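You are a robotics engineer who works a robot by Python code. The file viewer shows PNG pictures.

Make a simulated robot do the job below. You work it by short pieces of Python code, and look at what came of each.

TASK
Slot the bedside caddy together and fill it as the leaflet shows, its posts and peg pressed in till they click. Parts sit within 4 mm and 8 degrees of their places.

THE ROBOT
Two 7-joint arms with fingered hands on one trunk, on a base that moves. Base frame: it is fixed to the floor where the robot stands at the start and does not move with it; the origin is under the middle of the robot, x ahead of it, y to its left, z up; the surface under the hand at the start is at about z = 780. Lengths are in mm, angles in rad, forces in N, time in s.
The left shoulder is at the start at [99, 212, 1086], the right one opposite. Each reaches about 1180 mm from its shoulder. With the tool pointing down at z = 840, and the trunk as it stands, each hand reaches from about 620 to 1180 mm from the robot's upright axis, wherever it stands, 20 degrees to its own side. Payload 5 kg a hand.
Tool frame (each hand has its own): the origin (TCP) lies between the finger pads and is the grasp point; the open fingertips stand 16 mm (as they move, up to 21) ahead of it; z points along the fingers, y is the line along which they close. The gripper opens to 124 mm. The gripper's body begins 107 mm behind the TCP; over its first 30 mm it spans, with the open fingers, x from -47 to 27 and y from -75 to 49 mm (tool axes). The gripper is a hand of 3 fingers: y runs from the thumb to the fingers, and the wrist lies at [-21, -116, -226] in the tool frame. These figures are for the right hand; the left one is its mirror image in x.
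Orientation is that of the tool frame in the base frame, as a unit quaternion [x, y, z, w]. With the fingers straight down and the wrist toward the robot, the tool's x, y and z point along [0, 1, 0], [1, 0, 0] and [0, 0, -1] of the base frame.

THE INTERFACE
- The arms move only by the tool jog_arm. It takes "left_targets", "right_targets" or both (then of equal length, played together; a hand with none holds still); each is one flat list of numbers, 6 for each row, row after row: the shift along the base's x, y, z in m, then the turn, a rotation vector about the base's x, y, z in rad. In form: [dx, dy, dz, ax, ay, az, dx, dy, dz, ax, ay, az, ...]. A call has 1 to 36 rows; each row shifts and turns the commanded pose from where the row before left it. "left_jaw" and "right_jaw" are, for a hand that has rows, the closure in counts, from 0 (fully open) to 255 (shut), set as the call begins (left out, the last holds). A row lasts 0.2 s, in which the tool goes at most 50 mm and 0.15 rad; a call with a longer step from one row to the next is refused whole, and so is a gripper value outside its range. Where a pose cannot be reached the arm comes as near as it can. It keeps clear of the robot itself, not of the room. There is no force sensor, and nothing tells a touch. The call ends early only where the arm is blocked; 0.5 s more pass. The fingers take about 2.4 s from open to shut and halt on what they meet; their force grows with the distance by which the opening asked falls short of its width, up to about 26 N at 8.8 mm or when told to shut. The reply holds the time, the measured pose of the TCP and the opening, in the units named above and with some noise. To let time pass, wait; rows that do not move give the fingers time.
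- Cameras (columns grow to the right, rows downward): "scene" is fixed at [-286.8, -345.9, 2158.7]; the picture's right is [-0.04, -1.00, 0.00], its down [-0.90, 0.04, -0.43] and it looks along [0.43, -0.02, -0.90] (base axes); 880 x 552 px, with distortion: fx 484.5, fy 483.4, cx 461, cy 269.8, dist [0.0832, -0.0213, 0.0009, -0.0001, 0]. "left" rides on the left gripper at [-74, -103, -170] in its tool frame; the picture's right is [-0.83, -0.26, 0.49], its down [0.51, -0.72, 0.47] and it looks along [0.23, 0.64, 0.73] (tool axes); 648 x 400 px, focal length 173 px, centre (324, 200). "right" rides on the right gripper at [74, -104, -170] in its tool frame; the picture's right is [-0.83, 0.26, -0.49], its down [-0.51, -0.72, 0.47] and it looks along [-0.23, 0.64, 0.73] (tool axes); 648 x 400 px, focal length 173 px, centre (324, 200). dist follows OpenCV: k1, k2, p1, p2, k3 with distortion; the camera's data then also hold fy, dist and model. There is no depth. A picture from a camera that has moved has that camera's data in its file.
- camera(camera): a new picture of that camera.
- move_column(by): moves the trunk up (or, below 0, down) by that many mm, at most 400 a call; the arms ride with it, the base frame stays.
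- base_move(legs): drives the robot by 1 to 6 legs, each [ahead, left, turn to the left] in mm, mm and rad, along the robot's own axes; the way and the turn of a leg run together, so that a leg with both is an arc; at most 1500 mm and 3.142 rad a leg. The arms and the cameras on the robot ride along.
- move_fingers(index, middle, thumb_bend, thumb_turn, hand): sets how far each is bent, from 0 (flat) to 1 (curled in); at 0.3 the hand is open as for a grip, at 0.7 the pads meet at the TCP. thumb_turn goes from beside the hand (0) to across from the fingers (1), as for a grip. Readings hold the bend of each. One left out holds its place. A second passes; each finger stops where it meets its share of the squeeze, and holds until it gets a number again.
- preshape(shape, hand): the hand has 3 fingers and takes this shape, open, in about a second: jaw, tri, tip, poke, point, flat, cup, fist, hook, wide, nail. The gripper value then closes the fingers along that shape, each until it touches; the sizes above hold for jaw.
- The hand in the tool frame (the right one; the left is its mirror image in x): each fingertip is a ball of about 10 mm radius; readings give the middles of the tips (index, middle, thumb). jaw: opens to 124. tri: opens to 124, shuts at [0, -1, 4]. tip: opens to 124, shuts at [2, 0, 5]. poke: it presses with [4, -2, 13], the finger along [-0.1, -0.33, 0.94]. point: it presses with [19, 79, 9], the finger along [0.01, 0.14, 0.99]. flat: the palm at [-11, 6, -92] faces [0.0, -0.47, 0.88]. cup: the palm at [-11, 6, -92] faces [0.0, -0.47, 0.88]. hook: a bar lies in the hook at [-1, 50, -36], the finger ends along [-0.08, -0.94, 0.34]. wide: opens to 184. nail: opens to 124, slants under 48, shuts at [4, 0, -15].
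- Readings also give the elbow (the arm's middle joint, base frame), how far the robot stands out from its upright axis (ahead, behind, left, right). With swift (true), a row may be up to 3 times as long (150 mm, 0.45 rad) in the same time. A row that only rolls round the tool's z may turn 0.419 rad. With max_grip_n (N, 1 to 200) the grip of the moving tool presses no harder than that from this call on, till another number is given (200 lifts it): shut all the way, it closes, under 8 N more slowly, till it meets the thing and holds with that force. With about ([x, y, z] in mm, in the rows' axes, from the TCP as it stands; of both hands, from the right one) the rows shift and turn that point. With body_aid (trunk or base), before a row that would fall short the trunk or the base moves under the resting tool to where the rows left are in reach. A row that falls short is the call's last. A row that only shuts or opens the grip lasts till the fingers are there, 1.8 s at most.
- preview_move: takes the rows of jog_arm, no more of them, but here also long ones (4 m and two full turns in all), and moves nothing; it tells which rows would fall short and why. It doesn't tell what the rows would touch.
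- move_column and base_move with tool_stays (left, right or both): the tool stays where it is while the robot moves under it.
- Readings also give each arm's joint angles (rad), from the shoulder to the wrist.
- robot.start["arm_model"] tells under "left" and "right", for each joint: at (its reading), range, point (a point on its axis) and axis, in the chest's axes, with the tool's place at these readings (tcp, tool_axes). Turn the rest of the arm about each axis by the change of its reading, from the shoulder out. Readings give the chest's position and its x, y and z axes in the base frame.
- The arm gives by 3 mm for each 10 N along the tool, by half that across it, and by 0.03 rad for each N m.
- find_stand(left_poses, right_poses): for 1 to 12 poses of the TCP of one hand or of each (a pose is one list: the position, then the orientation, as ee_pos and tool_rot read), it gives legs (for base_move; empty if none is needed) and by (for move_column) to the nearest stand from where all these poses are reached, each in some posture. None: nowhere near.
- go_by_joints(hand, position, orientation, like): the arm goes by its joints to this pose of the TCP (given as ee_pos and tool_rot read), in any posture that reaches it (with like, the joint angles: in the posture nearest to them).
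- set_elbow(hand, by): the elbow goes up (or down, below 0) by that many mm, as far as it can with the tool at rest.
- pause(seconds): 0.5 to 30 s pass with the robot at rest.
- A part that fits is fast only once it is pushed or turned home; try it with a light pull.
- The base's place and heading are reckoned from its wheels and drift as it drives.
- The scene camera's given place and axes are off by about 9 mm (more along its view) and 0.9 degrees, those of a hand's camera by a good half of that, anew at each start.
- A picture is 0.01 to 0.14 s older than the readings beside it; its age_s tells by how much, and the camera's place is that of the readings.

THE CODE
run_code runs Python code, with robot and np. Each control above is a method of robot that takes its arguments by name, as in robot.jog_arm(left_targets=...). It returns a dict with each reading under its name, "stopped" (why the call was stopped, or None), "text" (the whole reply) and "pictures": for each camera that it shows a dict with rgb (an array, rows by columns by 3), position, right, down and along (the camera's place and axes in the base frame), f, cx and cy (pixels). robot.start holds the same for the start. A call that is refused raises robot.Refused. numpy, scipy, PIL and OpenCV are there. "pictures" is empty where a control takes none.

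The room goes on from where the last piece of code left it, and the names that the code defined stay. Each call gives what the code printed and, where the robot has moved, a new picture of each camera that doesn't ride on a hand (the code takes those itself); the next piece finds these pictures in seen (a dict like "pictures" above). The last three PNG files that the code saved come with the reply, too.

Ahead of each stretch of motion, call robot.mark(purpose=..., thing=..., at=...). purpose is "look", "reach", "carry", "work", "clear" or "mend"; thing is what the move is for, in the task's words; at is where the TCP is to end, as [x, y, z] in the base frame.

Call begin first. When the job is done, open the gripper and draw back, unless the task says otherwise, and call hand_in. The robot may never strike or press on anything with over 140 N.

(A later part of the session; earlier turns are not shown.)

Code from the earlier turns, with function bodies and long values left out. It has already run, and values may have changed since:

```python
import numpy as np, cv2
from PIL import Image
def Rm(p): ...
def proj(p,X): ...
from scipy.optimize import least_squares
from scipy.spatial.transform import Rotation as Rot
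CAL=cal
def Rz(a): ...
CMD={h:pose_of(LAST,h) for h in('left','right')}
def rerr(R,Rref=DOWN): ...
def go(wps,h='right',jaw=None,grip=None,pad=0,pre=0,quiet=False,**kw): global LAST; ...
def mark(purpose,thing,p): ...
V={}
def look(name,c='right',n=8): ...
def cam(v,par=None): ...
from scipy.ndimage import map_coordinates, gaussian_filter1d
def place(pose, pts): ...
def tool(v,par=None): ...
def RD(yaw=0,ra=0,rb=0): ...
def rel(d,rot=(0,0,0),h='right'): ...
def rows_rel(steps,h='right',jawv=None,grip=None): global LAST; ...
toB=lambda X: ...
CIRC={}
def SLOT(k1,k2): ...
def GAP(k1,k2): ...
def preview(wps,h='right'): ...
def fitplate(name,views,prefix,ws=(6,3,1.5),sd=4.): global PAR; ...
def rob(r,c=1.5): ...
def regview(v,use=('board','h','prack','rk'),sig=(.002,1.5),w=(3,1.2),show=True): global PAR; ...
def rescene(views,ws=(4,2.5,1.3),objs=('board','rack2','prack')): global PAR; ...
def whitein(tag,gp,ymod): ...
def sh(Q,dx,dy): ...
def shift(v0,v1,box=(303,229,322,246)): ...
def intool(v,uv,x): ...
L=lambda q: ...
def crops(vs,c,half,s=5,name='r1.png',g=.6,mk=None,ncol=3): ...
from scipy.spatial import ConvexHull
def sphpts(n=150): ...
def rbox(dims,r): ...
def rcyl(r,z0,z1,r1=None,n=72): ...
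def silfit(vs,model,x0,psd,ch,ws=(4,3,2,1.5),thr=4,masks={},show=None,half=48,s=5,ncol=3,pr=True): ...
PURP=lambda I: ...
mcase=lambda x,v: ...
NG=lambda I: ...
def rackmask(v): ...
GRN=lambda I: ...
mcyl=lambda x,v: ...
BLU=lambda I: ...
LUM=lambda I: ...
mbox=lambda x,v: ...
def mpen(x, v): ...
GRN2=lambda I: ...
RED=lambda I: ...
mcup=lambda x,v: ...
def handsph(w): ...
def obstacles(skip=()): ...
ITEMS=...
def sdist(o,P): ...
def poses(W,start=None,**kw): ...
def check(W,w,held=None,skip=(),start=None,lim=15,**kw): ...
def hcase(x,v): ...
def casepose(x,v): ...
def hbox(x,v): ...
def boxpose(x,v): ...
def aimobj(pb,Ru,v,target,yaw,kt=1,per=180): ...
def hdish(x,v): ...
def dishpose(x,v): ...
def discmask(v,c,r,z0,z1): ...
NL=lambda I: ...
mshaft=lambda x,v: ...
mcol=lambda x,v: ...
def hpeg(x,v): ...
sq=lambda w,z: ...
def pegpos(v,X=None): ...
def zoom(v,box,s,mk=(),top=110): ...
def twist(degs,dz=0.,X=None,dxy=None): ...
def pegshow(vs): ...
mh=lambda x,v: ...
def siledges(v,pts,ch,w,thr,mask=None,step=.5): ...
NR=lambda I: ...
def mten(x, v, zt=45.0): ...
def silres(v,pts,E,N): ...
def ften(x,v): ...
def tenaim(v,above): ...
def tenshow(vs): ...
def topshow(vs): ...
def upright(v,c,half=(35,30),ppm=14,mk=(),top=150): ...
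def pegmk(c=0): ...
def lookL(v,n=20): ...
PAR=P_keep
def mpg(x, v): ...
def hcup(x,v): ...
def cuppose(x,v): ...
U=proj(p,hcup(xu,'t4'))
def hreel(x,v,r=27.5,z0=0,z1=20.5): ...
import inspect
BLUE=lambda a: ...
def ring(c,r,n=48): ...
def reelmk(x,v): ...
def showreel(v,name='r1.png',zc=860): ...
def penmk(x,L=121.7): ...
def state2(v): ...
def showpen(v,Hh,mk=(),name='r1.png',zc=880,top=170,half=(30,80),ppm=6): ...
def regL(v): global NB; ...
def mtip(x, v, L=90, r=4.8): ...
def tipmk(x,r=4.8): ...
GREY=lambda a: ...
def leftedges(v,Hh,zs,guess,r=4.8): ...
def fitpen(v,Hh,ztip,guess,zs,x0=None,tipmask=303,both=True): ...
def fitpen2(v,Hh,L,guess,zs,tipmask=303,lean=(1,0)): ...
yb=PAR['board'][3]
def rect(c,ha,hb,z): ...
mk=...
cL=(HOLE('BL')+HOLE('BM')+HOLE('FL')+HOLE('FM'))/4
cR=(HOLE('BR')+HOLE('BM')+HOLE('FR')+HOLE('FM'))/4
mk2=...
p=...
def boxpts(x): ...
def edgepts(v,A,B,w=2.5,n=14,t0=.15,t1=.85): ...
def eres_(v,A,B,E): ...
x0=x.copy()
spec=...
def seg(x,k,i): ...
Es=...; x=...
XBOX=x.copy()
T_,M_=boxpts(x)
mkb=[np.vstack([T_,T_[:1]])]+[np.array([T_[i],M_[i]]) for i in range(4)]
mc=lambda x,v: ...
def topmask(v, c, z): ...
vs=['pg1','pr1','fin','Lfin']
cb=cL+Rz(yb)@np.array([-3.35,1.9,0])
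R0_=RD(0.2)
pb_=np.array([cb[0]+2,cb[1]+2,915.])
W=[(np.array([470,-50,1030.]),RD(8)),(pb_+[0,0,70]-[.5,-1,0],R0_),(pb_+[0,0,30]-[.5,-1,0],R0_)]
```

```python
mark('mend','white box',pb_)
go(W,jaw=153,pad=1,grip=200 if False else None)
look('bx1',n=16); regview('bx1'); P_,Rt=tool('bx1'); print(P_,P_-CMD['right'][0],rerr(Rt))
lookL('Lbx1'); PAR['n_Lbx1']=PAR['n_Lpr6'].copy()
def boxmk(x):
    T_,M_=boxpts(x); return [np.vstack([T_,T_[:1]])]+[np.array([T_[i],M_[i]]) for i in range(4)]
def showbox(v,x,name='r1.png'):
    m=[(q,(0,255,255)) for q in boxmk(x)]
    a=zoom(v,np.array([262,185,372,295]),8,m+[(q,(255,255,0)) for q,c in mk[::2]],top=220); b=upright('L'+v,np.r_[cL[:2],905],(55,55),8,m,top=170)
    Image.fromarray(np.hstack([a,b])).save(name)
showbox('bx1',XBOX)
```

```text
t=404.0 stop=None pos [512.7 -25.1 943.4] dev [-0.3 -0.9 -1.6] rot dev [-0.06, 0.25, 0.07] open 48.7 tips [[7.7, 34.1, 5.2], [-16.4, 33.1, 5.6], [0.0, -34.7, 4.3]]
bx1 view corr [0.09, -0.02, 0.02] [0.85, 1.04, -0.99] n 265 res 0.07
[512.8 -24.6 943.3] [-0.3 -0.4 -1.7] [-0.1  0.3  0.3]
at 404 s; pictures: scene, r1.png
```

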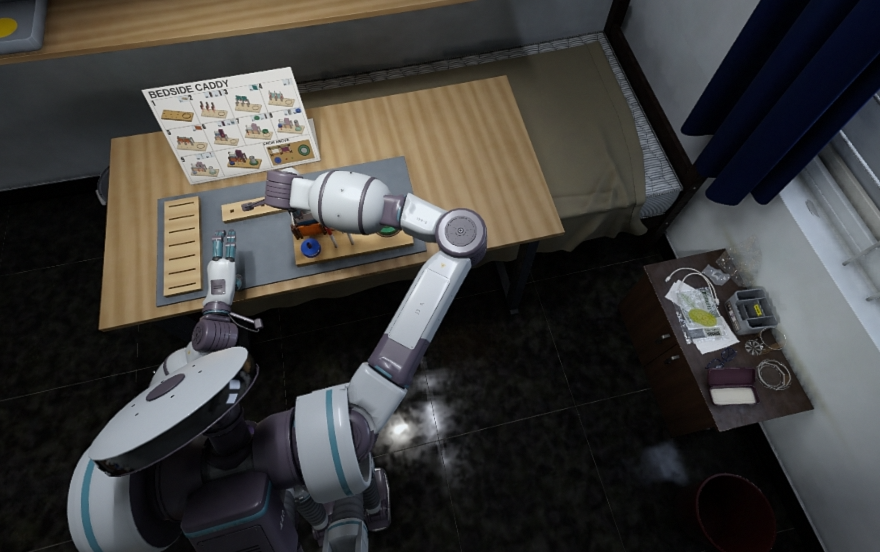

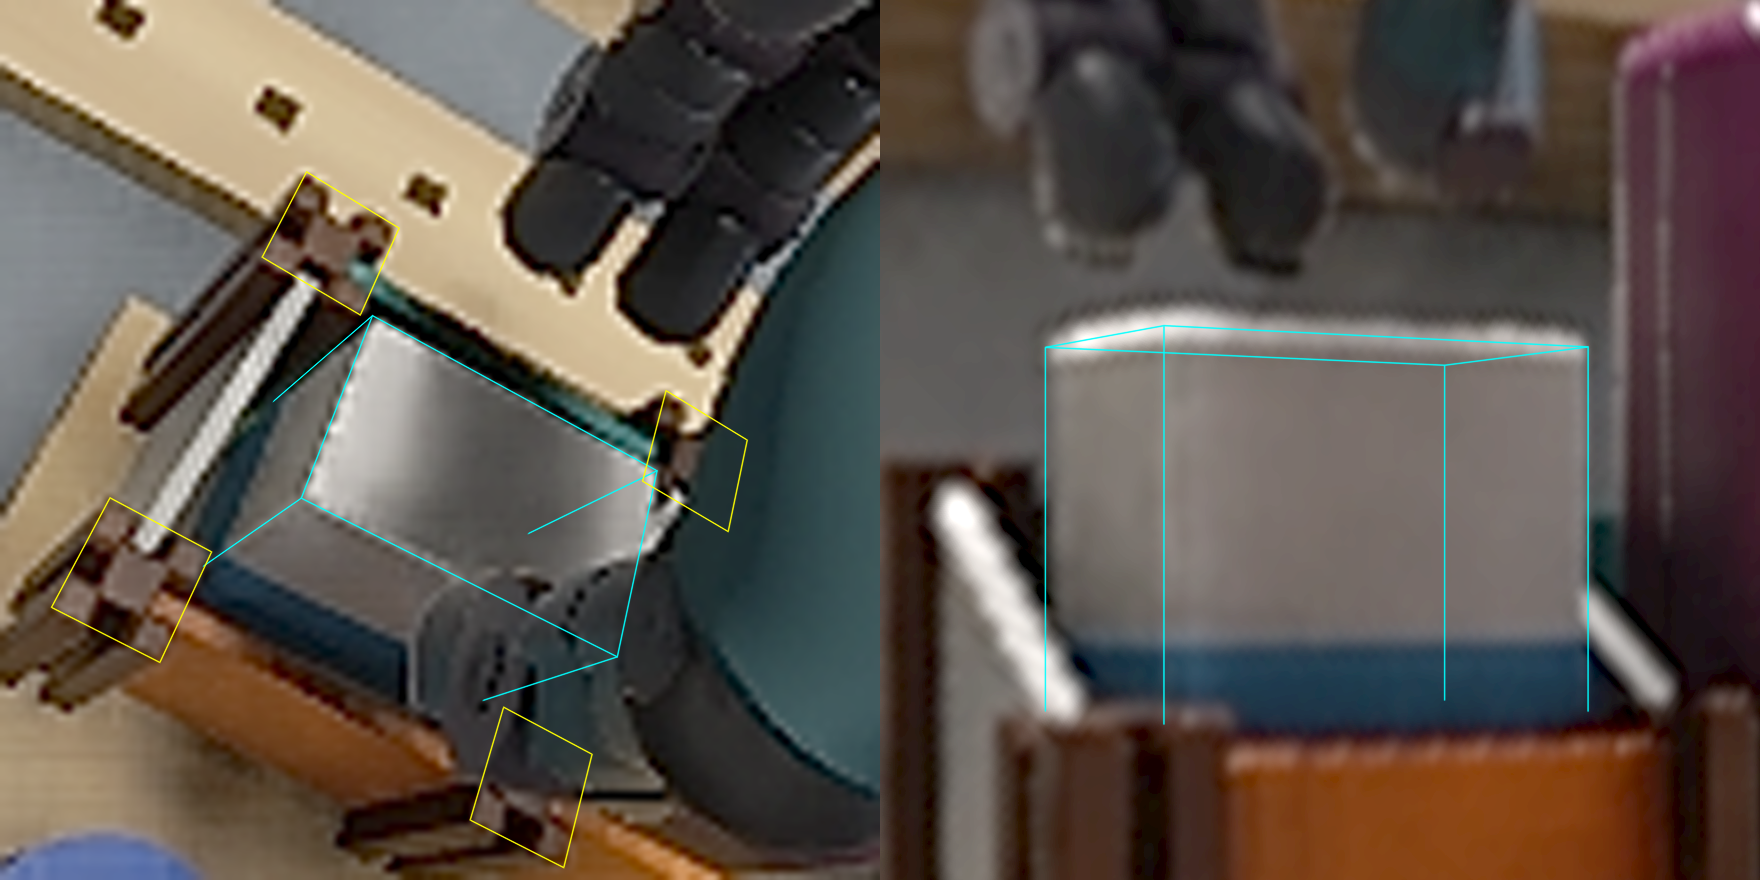

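```python
go([rel([.8,-.5,-10]),rel([.8,-.5,-27.6])],pad=1,vend=7)
def sb(v):
    look(v,n=16); regview(v,show=False); P_,Rt=tool(v); print(v,P_.round(2).tolist(),(P_-CMD['right'][0]).round(2).tolist(),rerr(Rt).round(2).tolist()); lookL('L'+v); PAR['n_L'+v]=PAR['n_Lpr6'].copy()
sb('bx2'); P_,Rt=tool('bx2'); print('box in tool',Rt.T@(boxpts(XBOX)[0].mean(0)-P_)); showbox('bx2',XBOX)
```

```text
t=405.1 stop=None pos [513.2 -27.2 915.8] dev [-0.6 -2.4 -1.6] rot dev [-0.06, 0.25, 0.16] open 48.9 tips [[7.7, 34.1, 5.2], [-15.3, 34.9, 4.7], [0.0, -34.7, 4.3]]
bx2 [513.74, -26.25, 915.72] [-0.1, -1.52, -1.68] [-0.06, 0.29, 0.34]
box in tool [-0.6 -2.1 -0.6]
at 405 s; pictures: scene, r1.png
```

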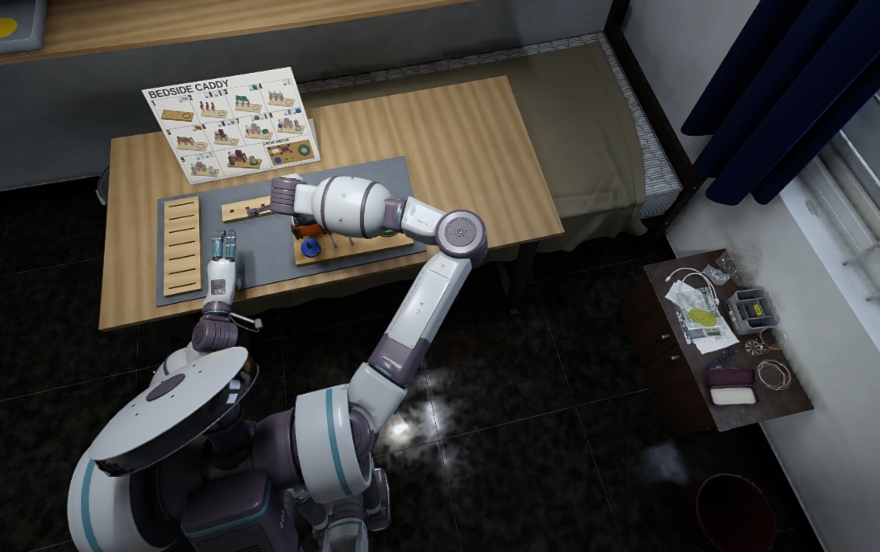

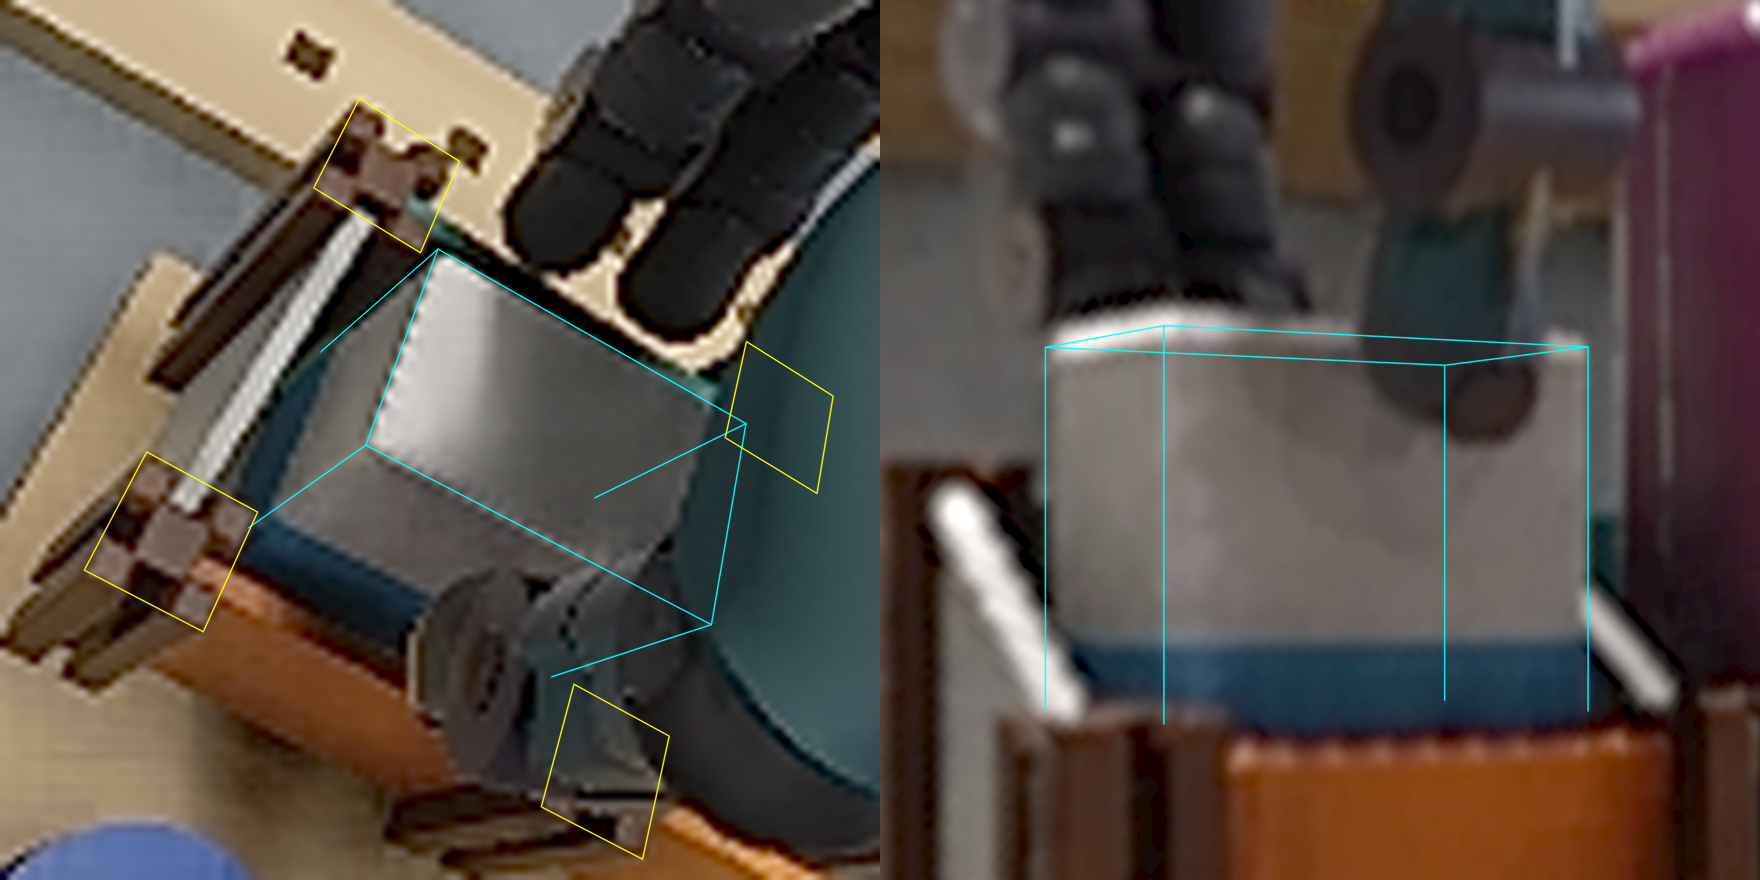

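```python
rows_rel([[0,0,-1]],jawv=255,grip=7)
sb('bx3')
def fitbox(v,x0,free=(0,1,2,5,6,7),psd=(5,5,5,.5,.5,.5,3,3),top=True):
    spec=[(v,'t',3,.1,.9),(v,'t',0,.03,.25),(v,'t',2,.7,.97),('L'+v,'v',0,.12,.3),('L'+v,'v',2,.15,.6)]
    x=np.array(x0,float); fr=list(free)
    for w in(3.5,2,1.2):
        Es=[edgepts(vv,*seg(x,k,i),w=w if vv[0]!='L' else w*1.2,t0=a,t1=b) for vv,k,i,a,b in spec]
        def ff(z):
            y=x.copy(); y[fr]=z; return np.concatenate([eres_(s[0],*seg(y,s[1],s[2]),E)/.3 for s,E in zip(spec,Es)]+[(y-x0)/np.array(psd)])
        x[fr]=least_squares(ff,x[fr],loss='soft_l1').x
    T_=boxpts(x)[0].mean(0); print(x.round(2).tolist(),'top centre rel',(Rz(-yb)@(T_-cL)).round(2).tolist(),[round(float(np.median(eres_(s[0],*seg(x,s[1],s[2]),E))),2) for s,E in zip(spec,Es)]); return x
xa=fitbox('bx2',XBOX,free=(0,1,2,5)); xb3=fitbox('bx3',xa,free=(2,6,7)); showbox('bx3',xb3)
```

```text
t=405.8 stop=None pos [513.4 -27.3 915. ] dev [-0.5 -2.6 -1.4] rot dev [-0.06, 0.25, 0.16] open 38.4 tips [[7.8, 28.0, 5.1], [-16.6, 27.8, 4.9], [-0.1, -29.3, 4.1]]
bx3 [513.64, -26.19, 914.64] [-0.19, -1.47, -1.76] [-0.05, 0.3, 0.33]
[-2.24, 1.59, 2.45, 16.7, 29.07, 101.23, -0.0, -0.0] top centre rel [-2.24, 1.58, 101.23] [0.04, -0.01, 0.04, 0.63, -0.15]
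[-2.24, 1.59, 2.43, 16.7, 29.07, 101.23, 0.66, -0.03] top centre rel [-1.07, 1.54, 101.22] [0.12, -0.24, -0.35, 0.69, -0.0]
at 406 s; pictures: scene, r1.png
```

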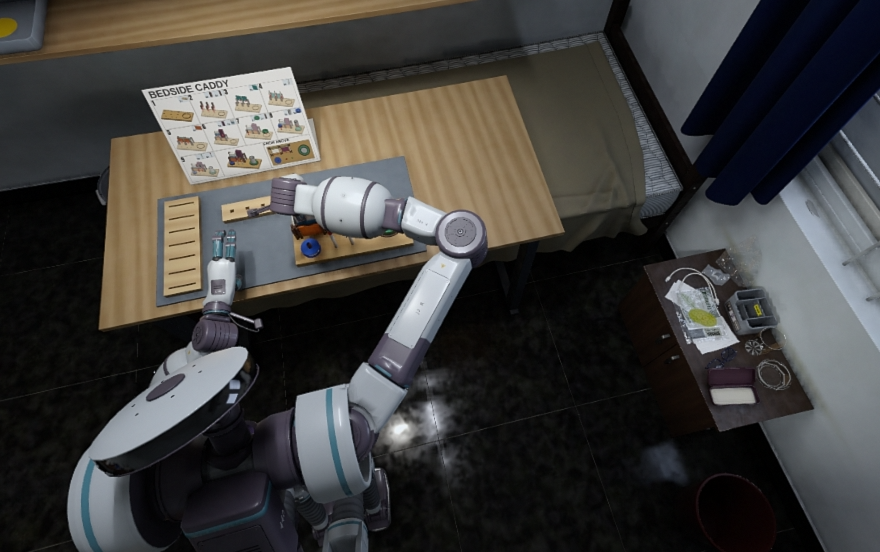

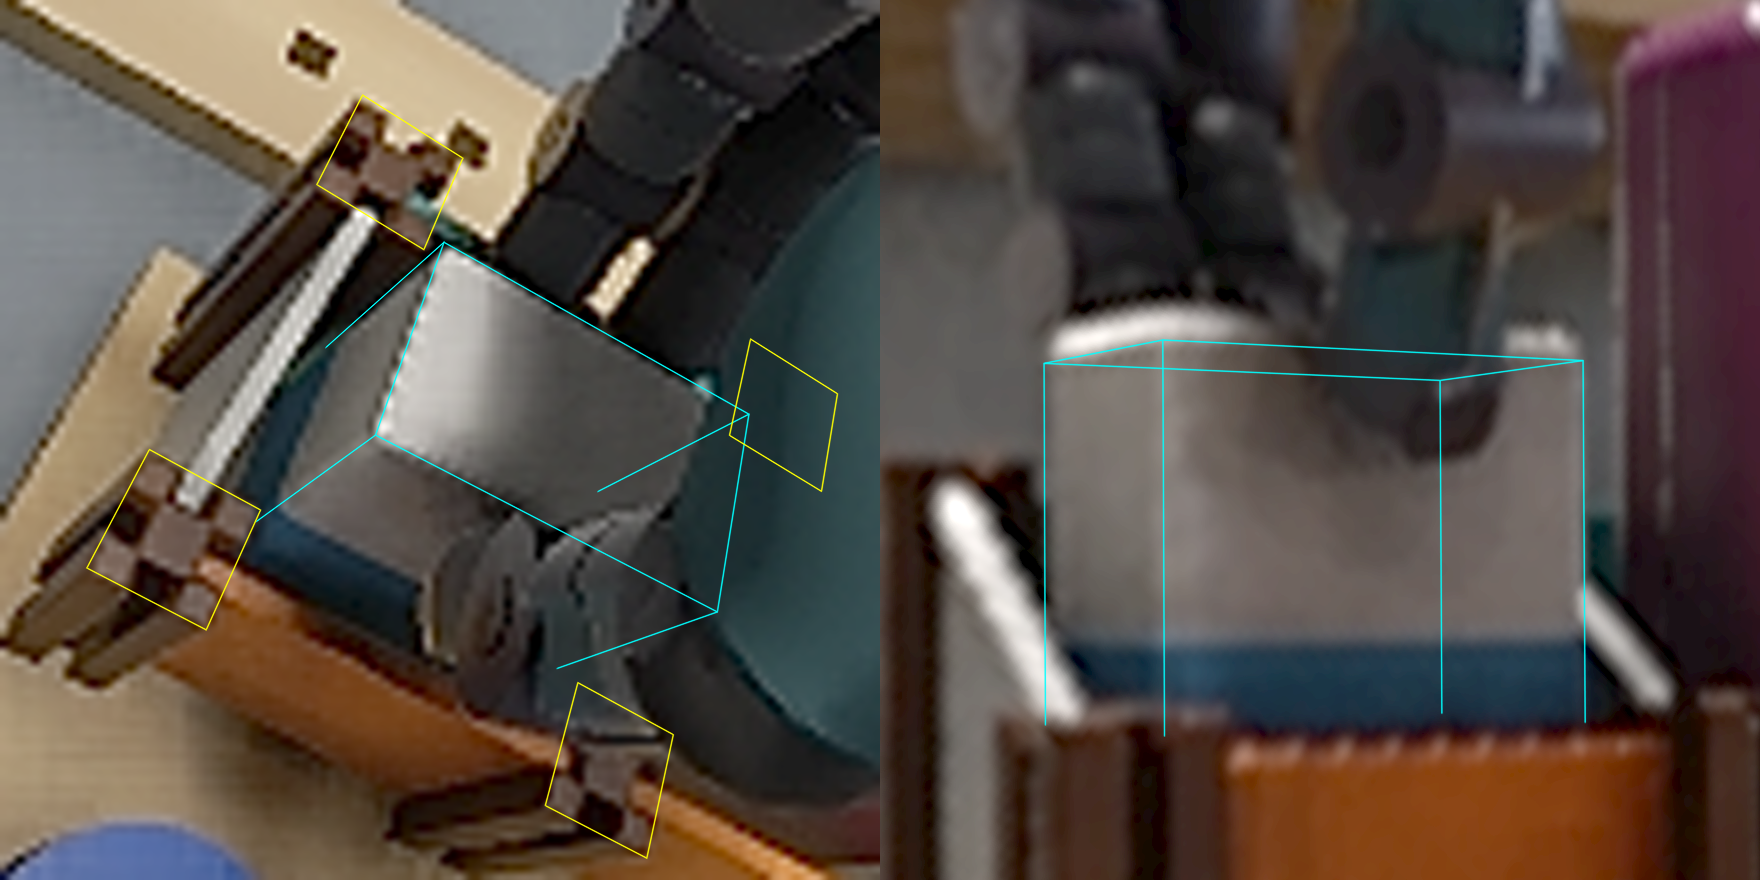

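```python
r=robot.camera(camera='right'); print(r['text'][:1500])
xa=XBOX.copy(); xa[5]=103.4; xa=fitbox('bx2',xa,free=(0,1,2)); xb3=fitbox('bx3',xa,free=(2,6,7))
xq=fitbox('bx1',xa,free=(0,1,2))
```

```text
taken
[-3.48, 2.16, 2.6, 16.7, 29.07, 103.4, -0.0, -0.0] top centre rel [-3.49, 2.15, 103.4] [0.01, -0.21, -0.11, 0.8, -0.35]
[-3.48, 2.16, 2.97, 16.7, 29.07, 103.4, 0.74, -0.03] top centre rel [-2.14, 2.11, 103.39] [0.16, -0.42, -0.51, 0.78, -0.1]
[-3.42, 2.12, 2.89, 16.7, 29.07, 103.4, -0.0, -0.0] top centre rel [-3.42, 2.12, 103.4] [-0.01, 0.0, 0.09, 0.7, -0.35]
at 406 s; pictures: none, as the robot has not moved
```

```python
mark('mend','white box',CMD['right'][0]+[2.9,-2.2,0])
rows_rel([[0,0,.3],[0,0,1.4],[.7,-.5,1.5,0,0,-.6],[1.5,-1.2,0,0,0,-1.2],[.7,-.5,0,0,0,-.6]])
sb('bx4')
x=np.array([-.5,0,0,16.7,29.07,106.6,.7,0]); x4=fitbox('bx4',x,free=(0,1,2)); showbox('bx4',x4)
```

```text
t=407.4 stop=None pos [516.6 -30.5 918.6] dev [-0.1 -3.6 -1. ] rot dev [0.13, 0.39, 0.03] open 28.8 tips [[9.3, 23.9, 5.4], [-16.0, 24.2, 4.9], [-0.5, -25.8, 3.9]]
bx4 [516.39, -29.19, 917.58] [-0.34, -2.27, -2.02] [0.05, 0.31, -2.23]
[-1.12, -0.73, -0.68, 16.7, 29.07, 106.6, 0.7, 0.0] top centre rel [0.18, -0.73, 106.59] [0.04, -0.65, -0.57, 0.67, -0.18]
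at 407 s; pictures: scene, r1.png
```

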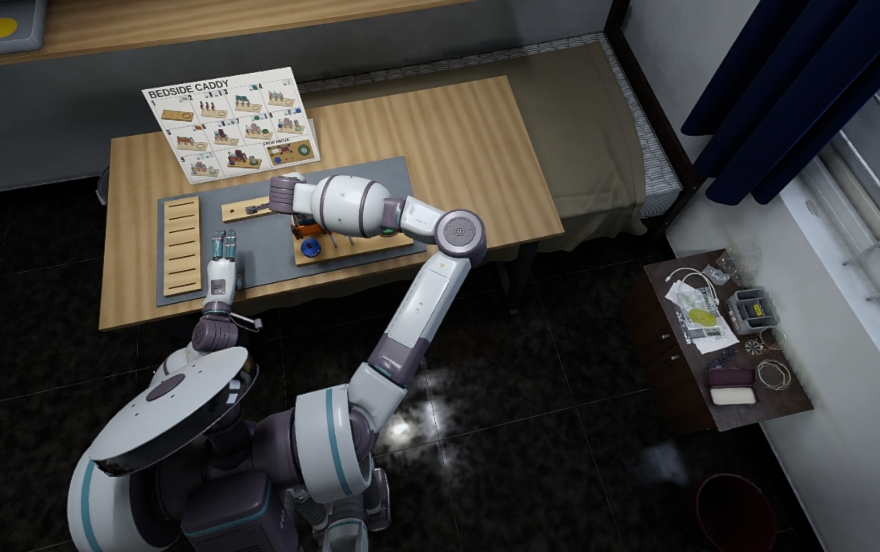

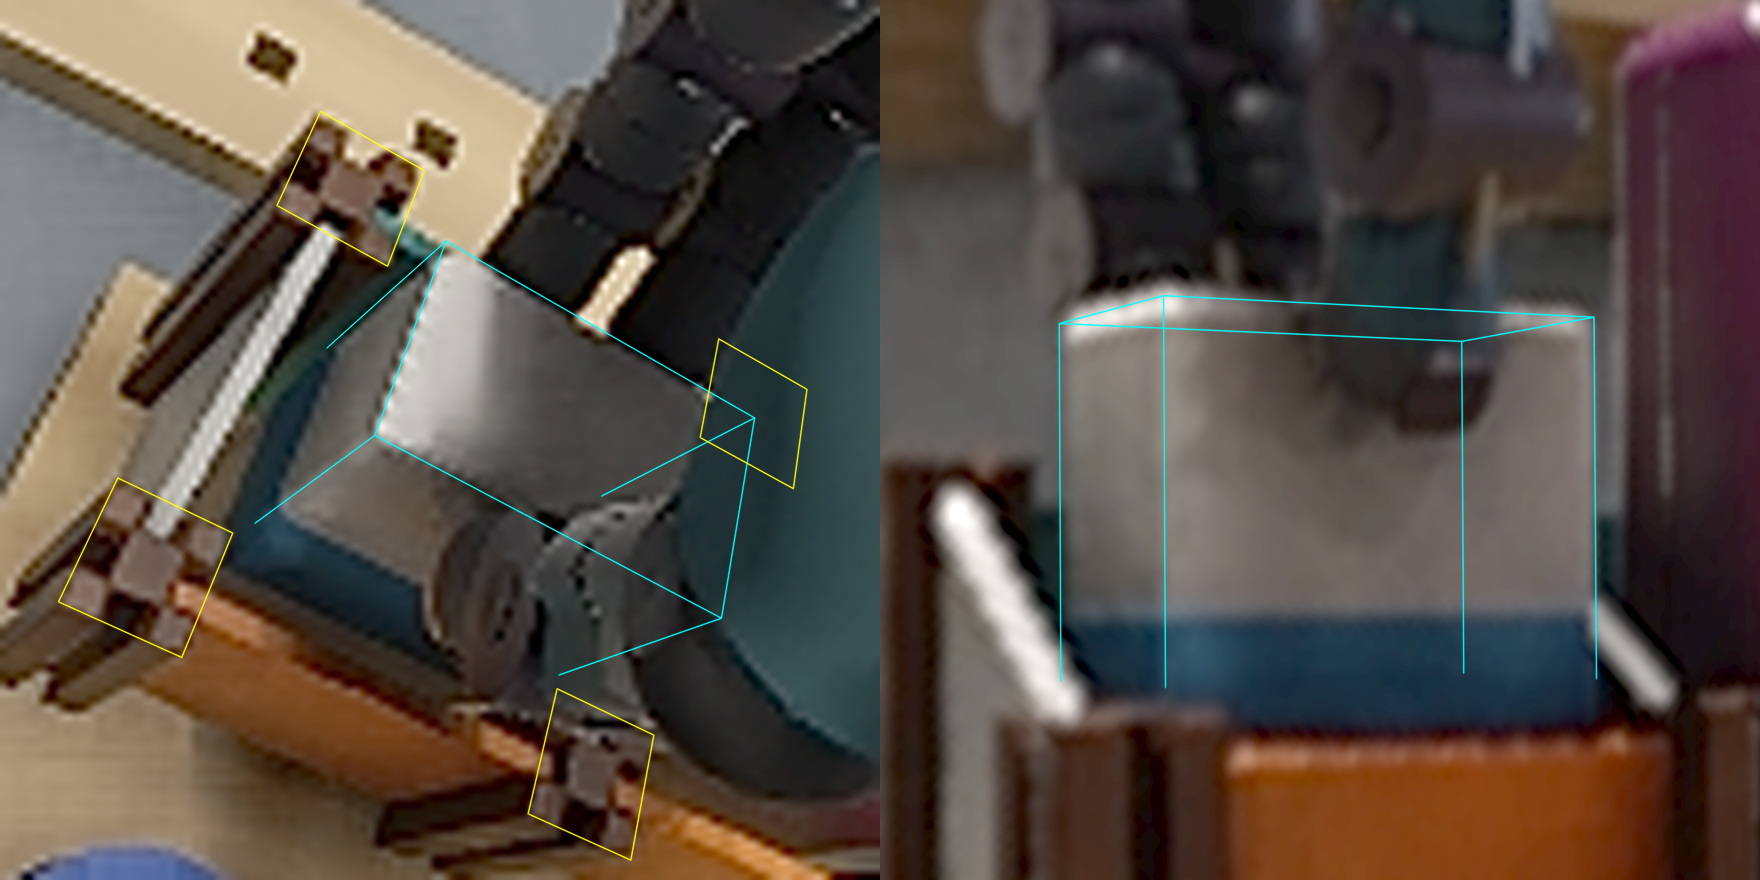

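```python
rows_rel([[.5,.5,-1.2],[.2,.1,-1.4],[0,0,-1.1]])
sb('bx5')
x=np.array([-.5,0,0,16.7,29.07,103.4,.7,0]); x5=fitbox('bx5',x,free=(0,1,2)); showbox('bx5',x5)
```

```text
t=408.2 stop=None pos [516.5 -29.7 915. ] dev [-1.  -3.3 -0.9] rot dev [0.11, 0.23, -0.06] open 28.8 tips [[9.3, 23.9, 5.4], [-16.0, 24.2, 4.9], [-0.5, -25.8, 3.9]]
bx5 [516.76, -27.99, 914.42] [-0.67, -1.67, -1.48] [0.03, 0.28, -2.22]
[-0.59, 0.36, -0.86, 16.7, 29.07, 103.4, 0.7, 0.0] top centre rel [0.67, 0.36, 103.39] [0.08, -0.7, -0.53, 0.56, -0.22]
at 408 s; pictures: scene, r1.png
```

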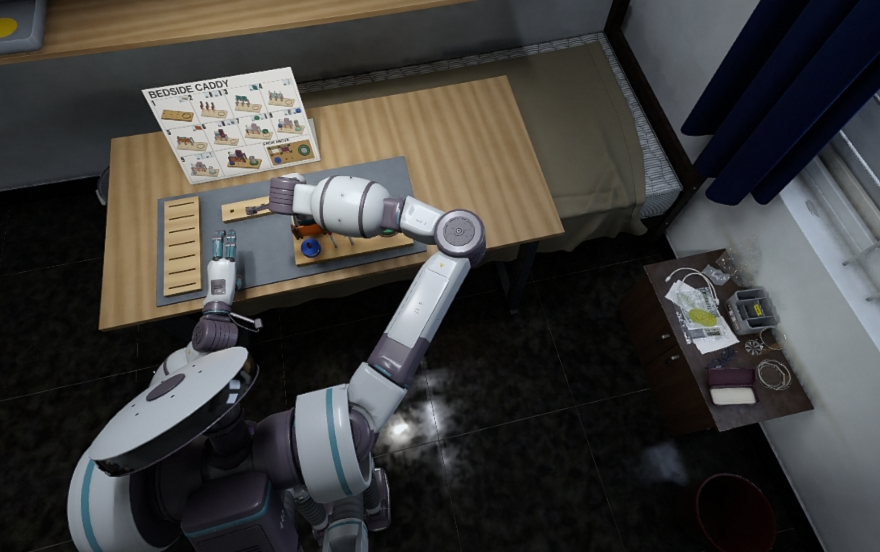

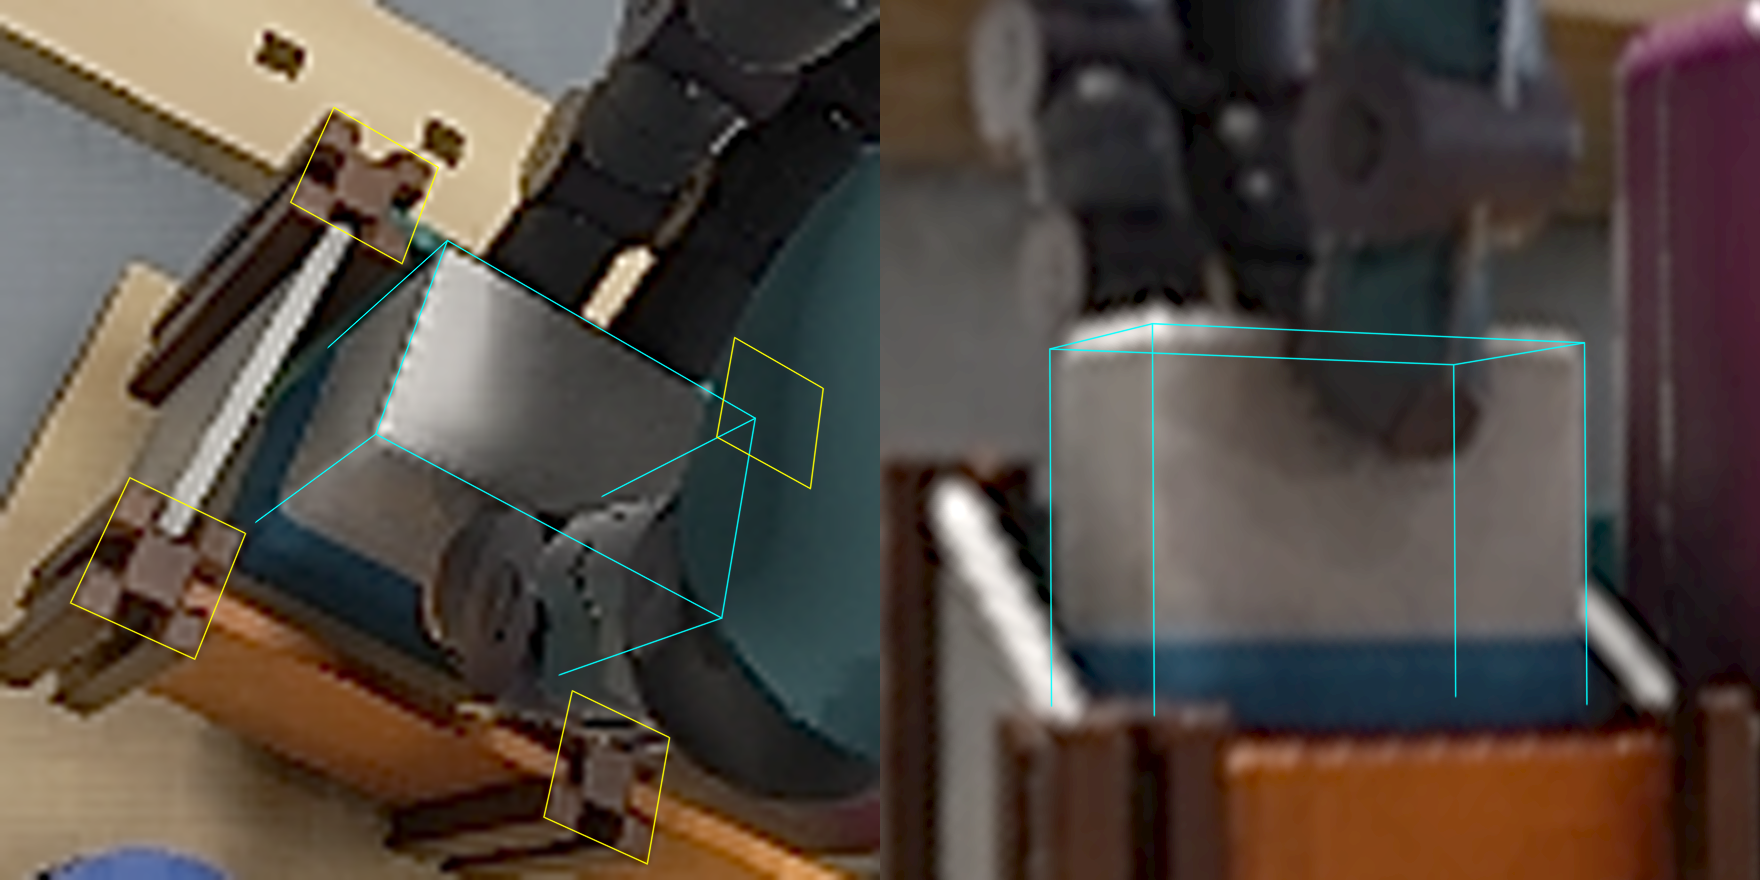

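```python
mark('clear','white box',CMD['right'][0]+[0,0,110]); rows_rel([[0,0,.6],[0,0,.6],[0,0,0]],jawv=155)
sb('bx6')
x=np.array([-.5,0,0,16.7,29.07,103.4,0,0]); x6=fitbox('bx6',x,free=(0,1,2)); showbox('bx6',x6)
```

```text
t=410.1 stop=None pos [516.2 -29.3 915.8] dev [-1.2 -3.  -1.3] rot dev [0.11, 0.23, -0.06] open 45.0 tips [[9.2, 34.3, 5.4], [-15.9, 33.1, 5.1], [0.3, -35.1, 3.9]]
bx6 [516.95, -27.18, 914.59] [-0.48, -0.86, -2.51] [0.03, 0.3, -2.21]
[-0.56, 0.42, -0.69, 16.7, 29.07, 103.4, 0.0, 0.0] top centre rel [-0.56, 0.42, 103.4] [0.13, 1.0, 0.47, 0.78, -0.19]
at 410 s; pictures: scene, r1.png
```

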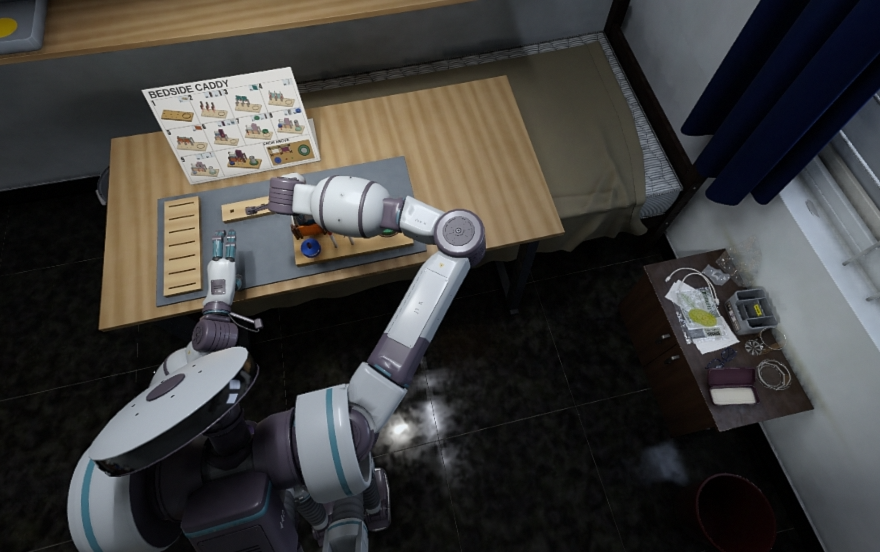

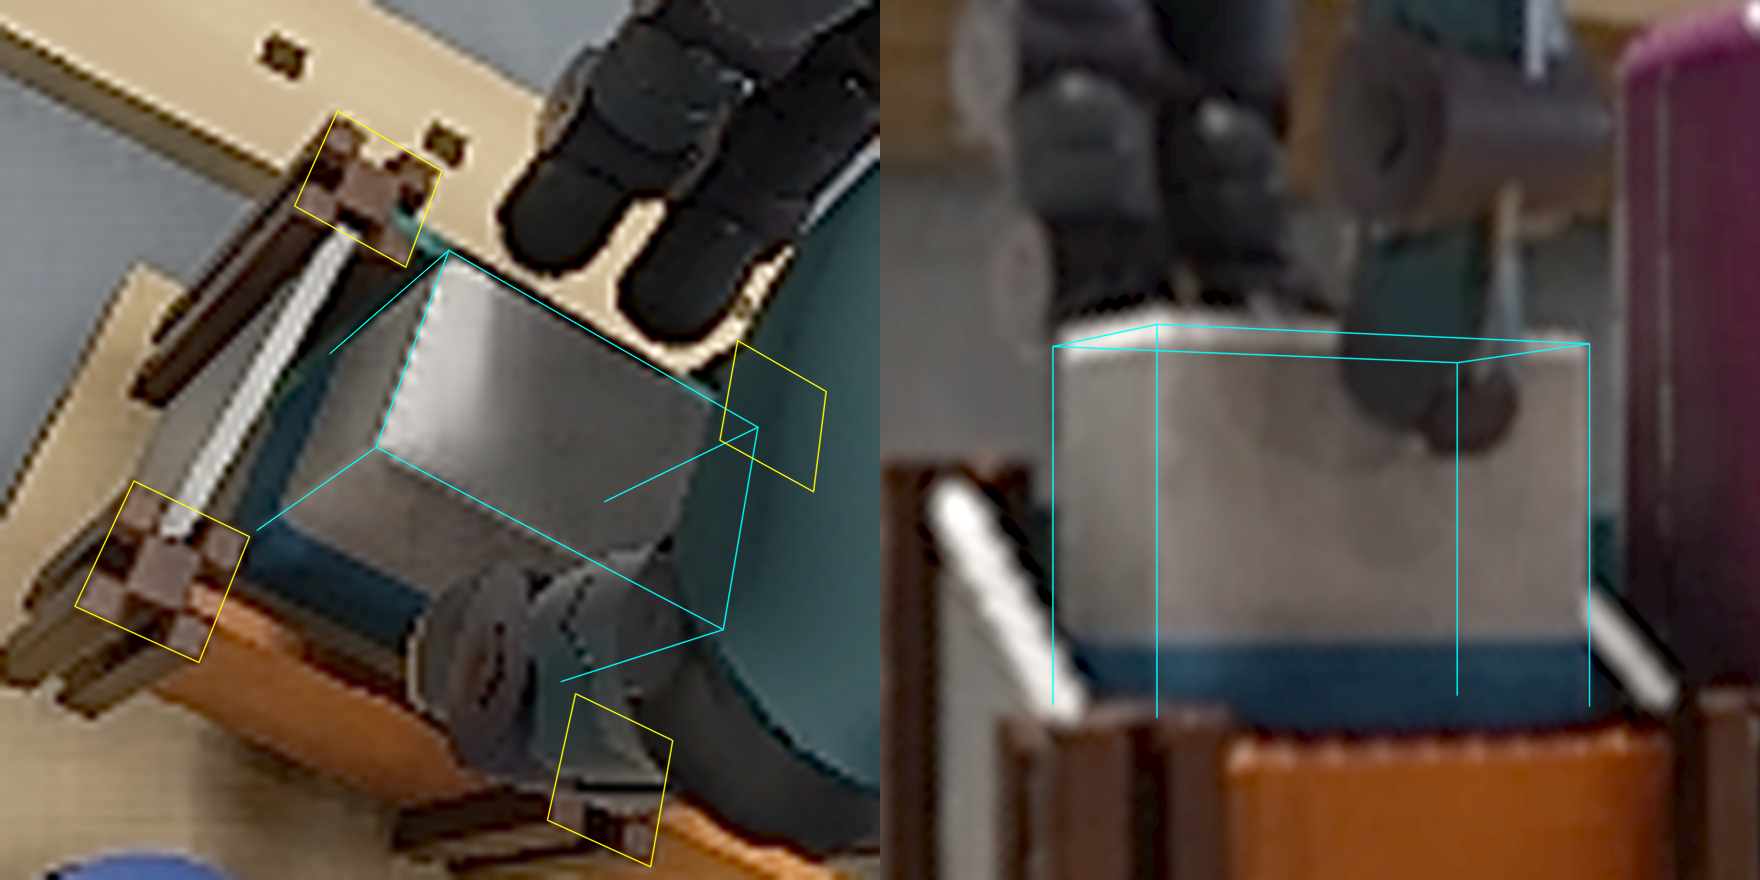

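```python
ITEMS['box']=('box',np.r_[cL[:2],865.5],yb,np.array([16.7,29.1,52]))
p0=CMD['right'][0].copy(); pe=np.array([395,-300,1090.])
W1=[(p0+[0,0,100],CMD['right'][1])]; W2=[(np.array([470,-110,1070.]),RD(0)),(pe,RD(0))]
check(W1,48,lim=25); check(W2,124,start=W1[-1],lim=60,blend=50); preview(W1+W2)
```

```text
5 rows {('hand', 'BL'): (12.3, 0.0, 0), ('hand', 'BM'): (10.3, 0.0, 6), ('hand', 'BLBM'): (7.3, 0.0, 6), ('hand', 'wL1'): (24.7, 0.0, 0), ('hand', 'wM1'): (22.3, 0.0, 6), ('hand', 'box'): (3.8, 0.0, 12)}
10 rows {}
every row is in reach
right fingertips at the last pose, as now bent (base frame): [[479.0, -203.0, 1083.0], [484.0, -227.0, 1083.0], [413.0, -225.0, 1084.0]]
at 410 s; pictures: scene
```

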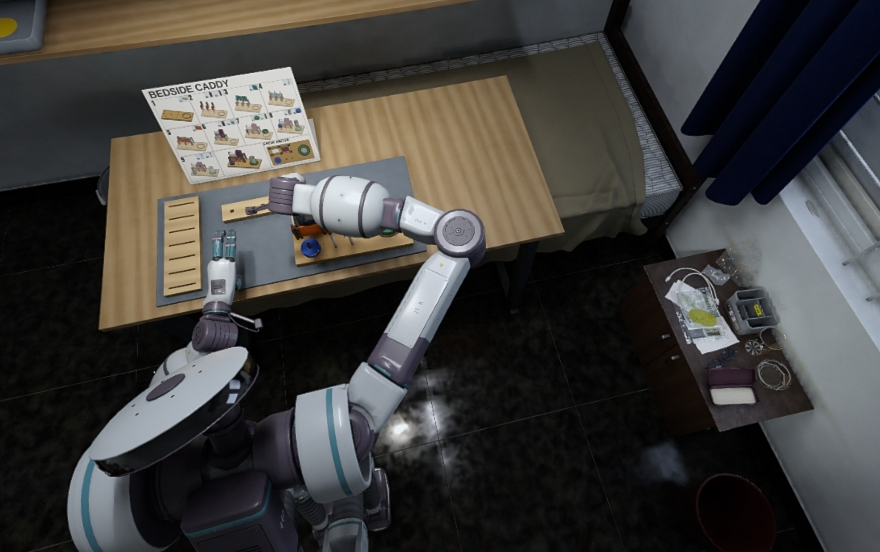

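```python
mark('clear','white box',pe)
go(W1,vend=40,acc=12); go(W2,jaw=0,blend=50,pad=1)
look('fin2',n=20); regview('fin2'); lookL('Lfin2'); PAR['n_Lfin2']=PAR['n_Lpr6'].copy()
print(CIRC.keys(),[k for k in PAR if not k.startswith('n_')])
cc=np.array([468.2,-257.8]); mkc=[(ring(np.r_[cc,908.5],28),(0,255,255)),(ring(np.r_[cc,837],43),(255,255,0))]
mk2=[(rect(cL,16.7,29.1,916.9),(255,0,0))]+mk2[1:]
p=cam('fin2'); U=proj(p,np.vstack([rect(np.array([480,-150.]),100,190,813),rect(np.array([480,-150.]),60,170,960)])); bx=np.r_[U.min(0),U.max(0)].astype(int); print(bx)
Image.fromarray(zoom('fin2',np.clip(bx,0,[648,400,648,400]),6,mkc+mk2+mk[::2],top=220)).save('r1.png')
```

```text
t=411.6 stop=None pos [ 515.7  -29.4 1014.9] dev [-1.7 -3.1 -2.2] rot dev [0.18, 0.14, -0.06] open 44.9 tips [[9.2, 34.3, 5.4], [-15.9, 33.1, 5.1], [0.3, -35.1, 3.9]]
t=414.0 stop=None pos [ 395.1 -302.1 1086.8] dev [ 0.1 -2.1 -3.2] rot dev [0.34, 0.13, -0.05] open 118.9 tips [[9.2, 70.9, 4.4], [-14.6, 70.9, 5.0], [0.8, -72.3, 2.0]]
fin2 view corr [0.18, -0.03, 0.01] [0.72, 0.92, -0.94] n 228 res 0.09
dict_keys(['red', 'green']) ['cal_scene', 'cal_left', 'cal_right', 'drift', 'X', 'board', 'bdim', 'grid', 'hx', 'hs', 'rack', 'rdim', 'prack', 'pdim', 'mat', 'mdim', 'ring', 'rack_old', 'rack2']
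Traceback (most recent call last):
  File "code252", line 7, in <module>
    p=cam('fin2'); U=proj(p,np.vstack([rect(np.array([480,-150.]),100,190,813),rect(np.array([480,-150.]),60,170,960)])); bx=np.r_[U.min(0),U.max(0)].astype(int); print(bx)
  File "code14", line 20, in cam
    par=par or PAR; p=V[v]; q=kcam(p,{p['cam']:par['cal_'+p['cam']]})
                              ~~~~^^^^^^^^^^^^^^^^^^^^^^^^^^^^^^^^^^^
  File "code12", line 4, in kcam
    q=cc(p,cal)
TypeError: 'numpy.ndarray' object is not callable
at 414 s; pictures: scene
```

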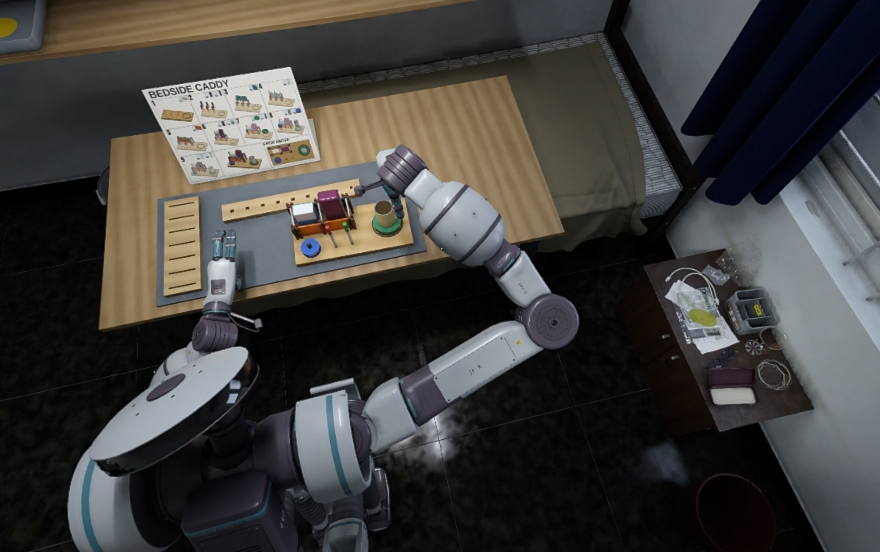

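```python
def cc(p,cal=None):
    c=(cal or CAL)[p['cam']]; R=Rm(p)
    R2=Rot.from_rotvec(c[:3]).as_matrix()@R
    q=dict(p); q['right'],q['down'],q['along']=R2; q['position']=p['position']+c[3:]@R
    return q
print(PAR['ring'].round(2).tolist(), place(PAR['board'],[PAR['ring'][0],PAR['ring'][1],0]))
cr=place(PAR['board'],[PAR['ring'][0],PAR['ring'][1],0])
mkc=[(ring(np.r_[cr[:2],908.5],28),(0,255,255)),(ring(np.r_[cr[:2],837],43),(255,255,0))]
p=cam('fin2'); U=proj(p,np.vstack([rect(np.array([480,-150.]),100,190,813),rect(np.array([480,-150.]),60,170,960)])); bx=np.clip(np.r_[U.min(0),U.max(0)].astype(int),0,[648,400,648,400]); print(bx)
Image.fromarray(zoom('fin2',bx,6,mkc+mk2+mk[::2],top=220)).save('r1.png')
crops(['fin2'],np.r_[cr[:2],870],32,s=14,name='r2.png',mk=[m for m,c in mkc],ncol=1)
```

```text
[-41.0, -187.0, 45.0] [ 466.  -255.5  813.5]
[100 110 325 288]
at 414 s; pictures: r1.png, r2.png
```

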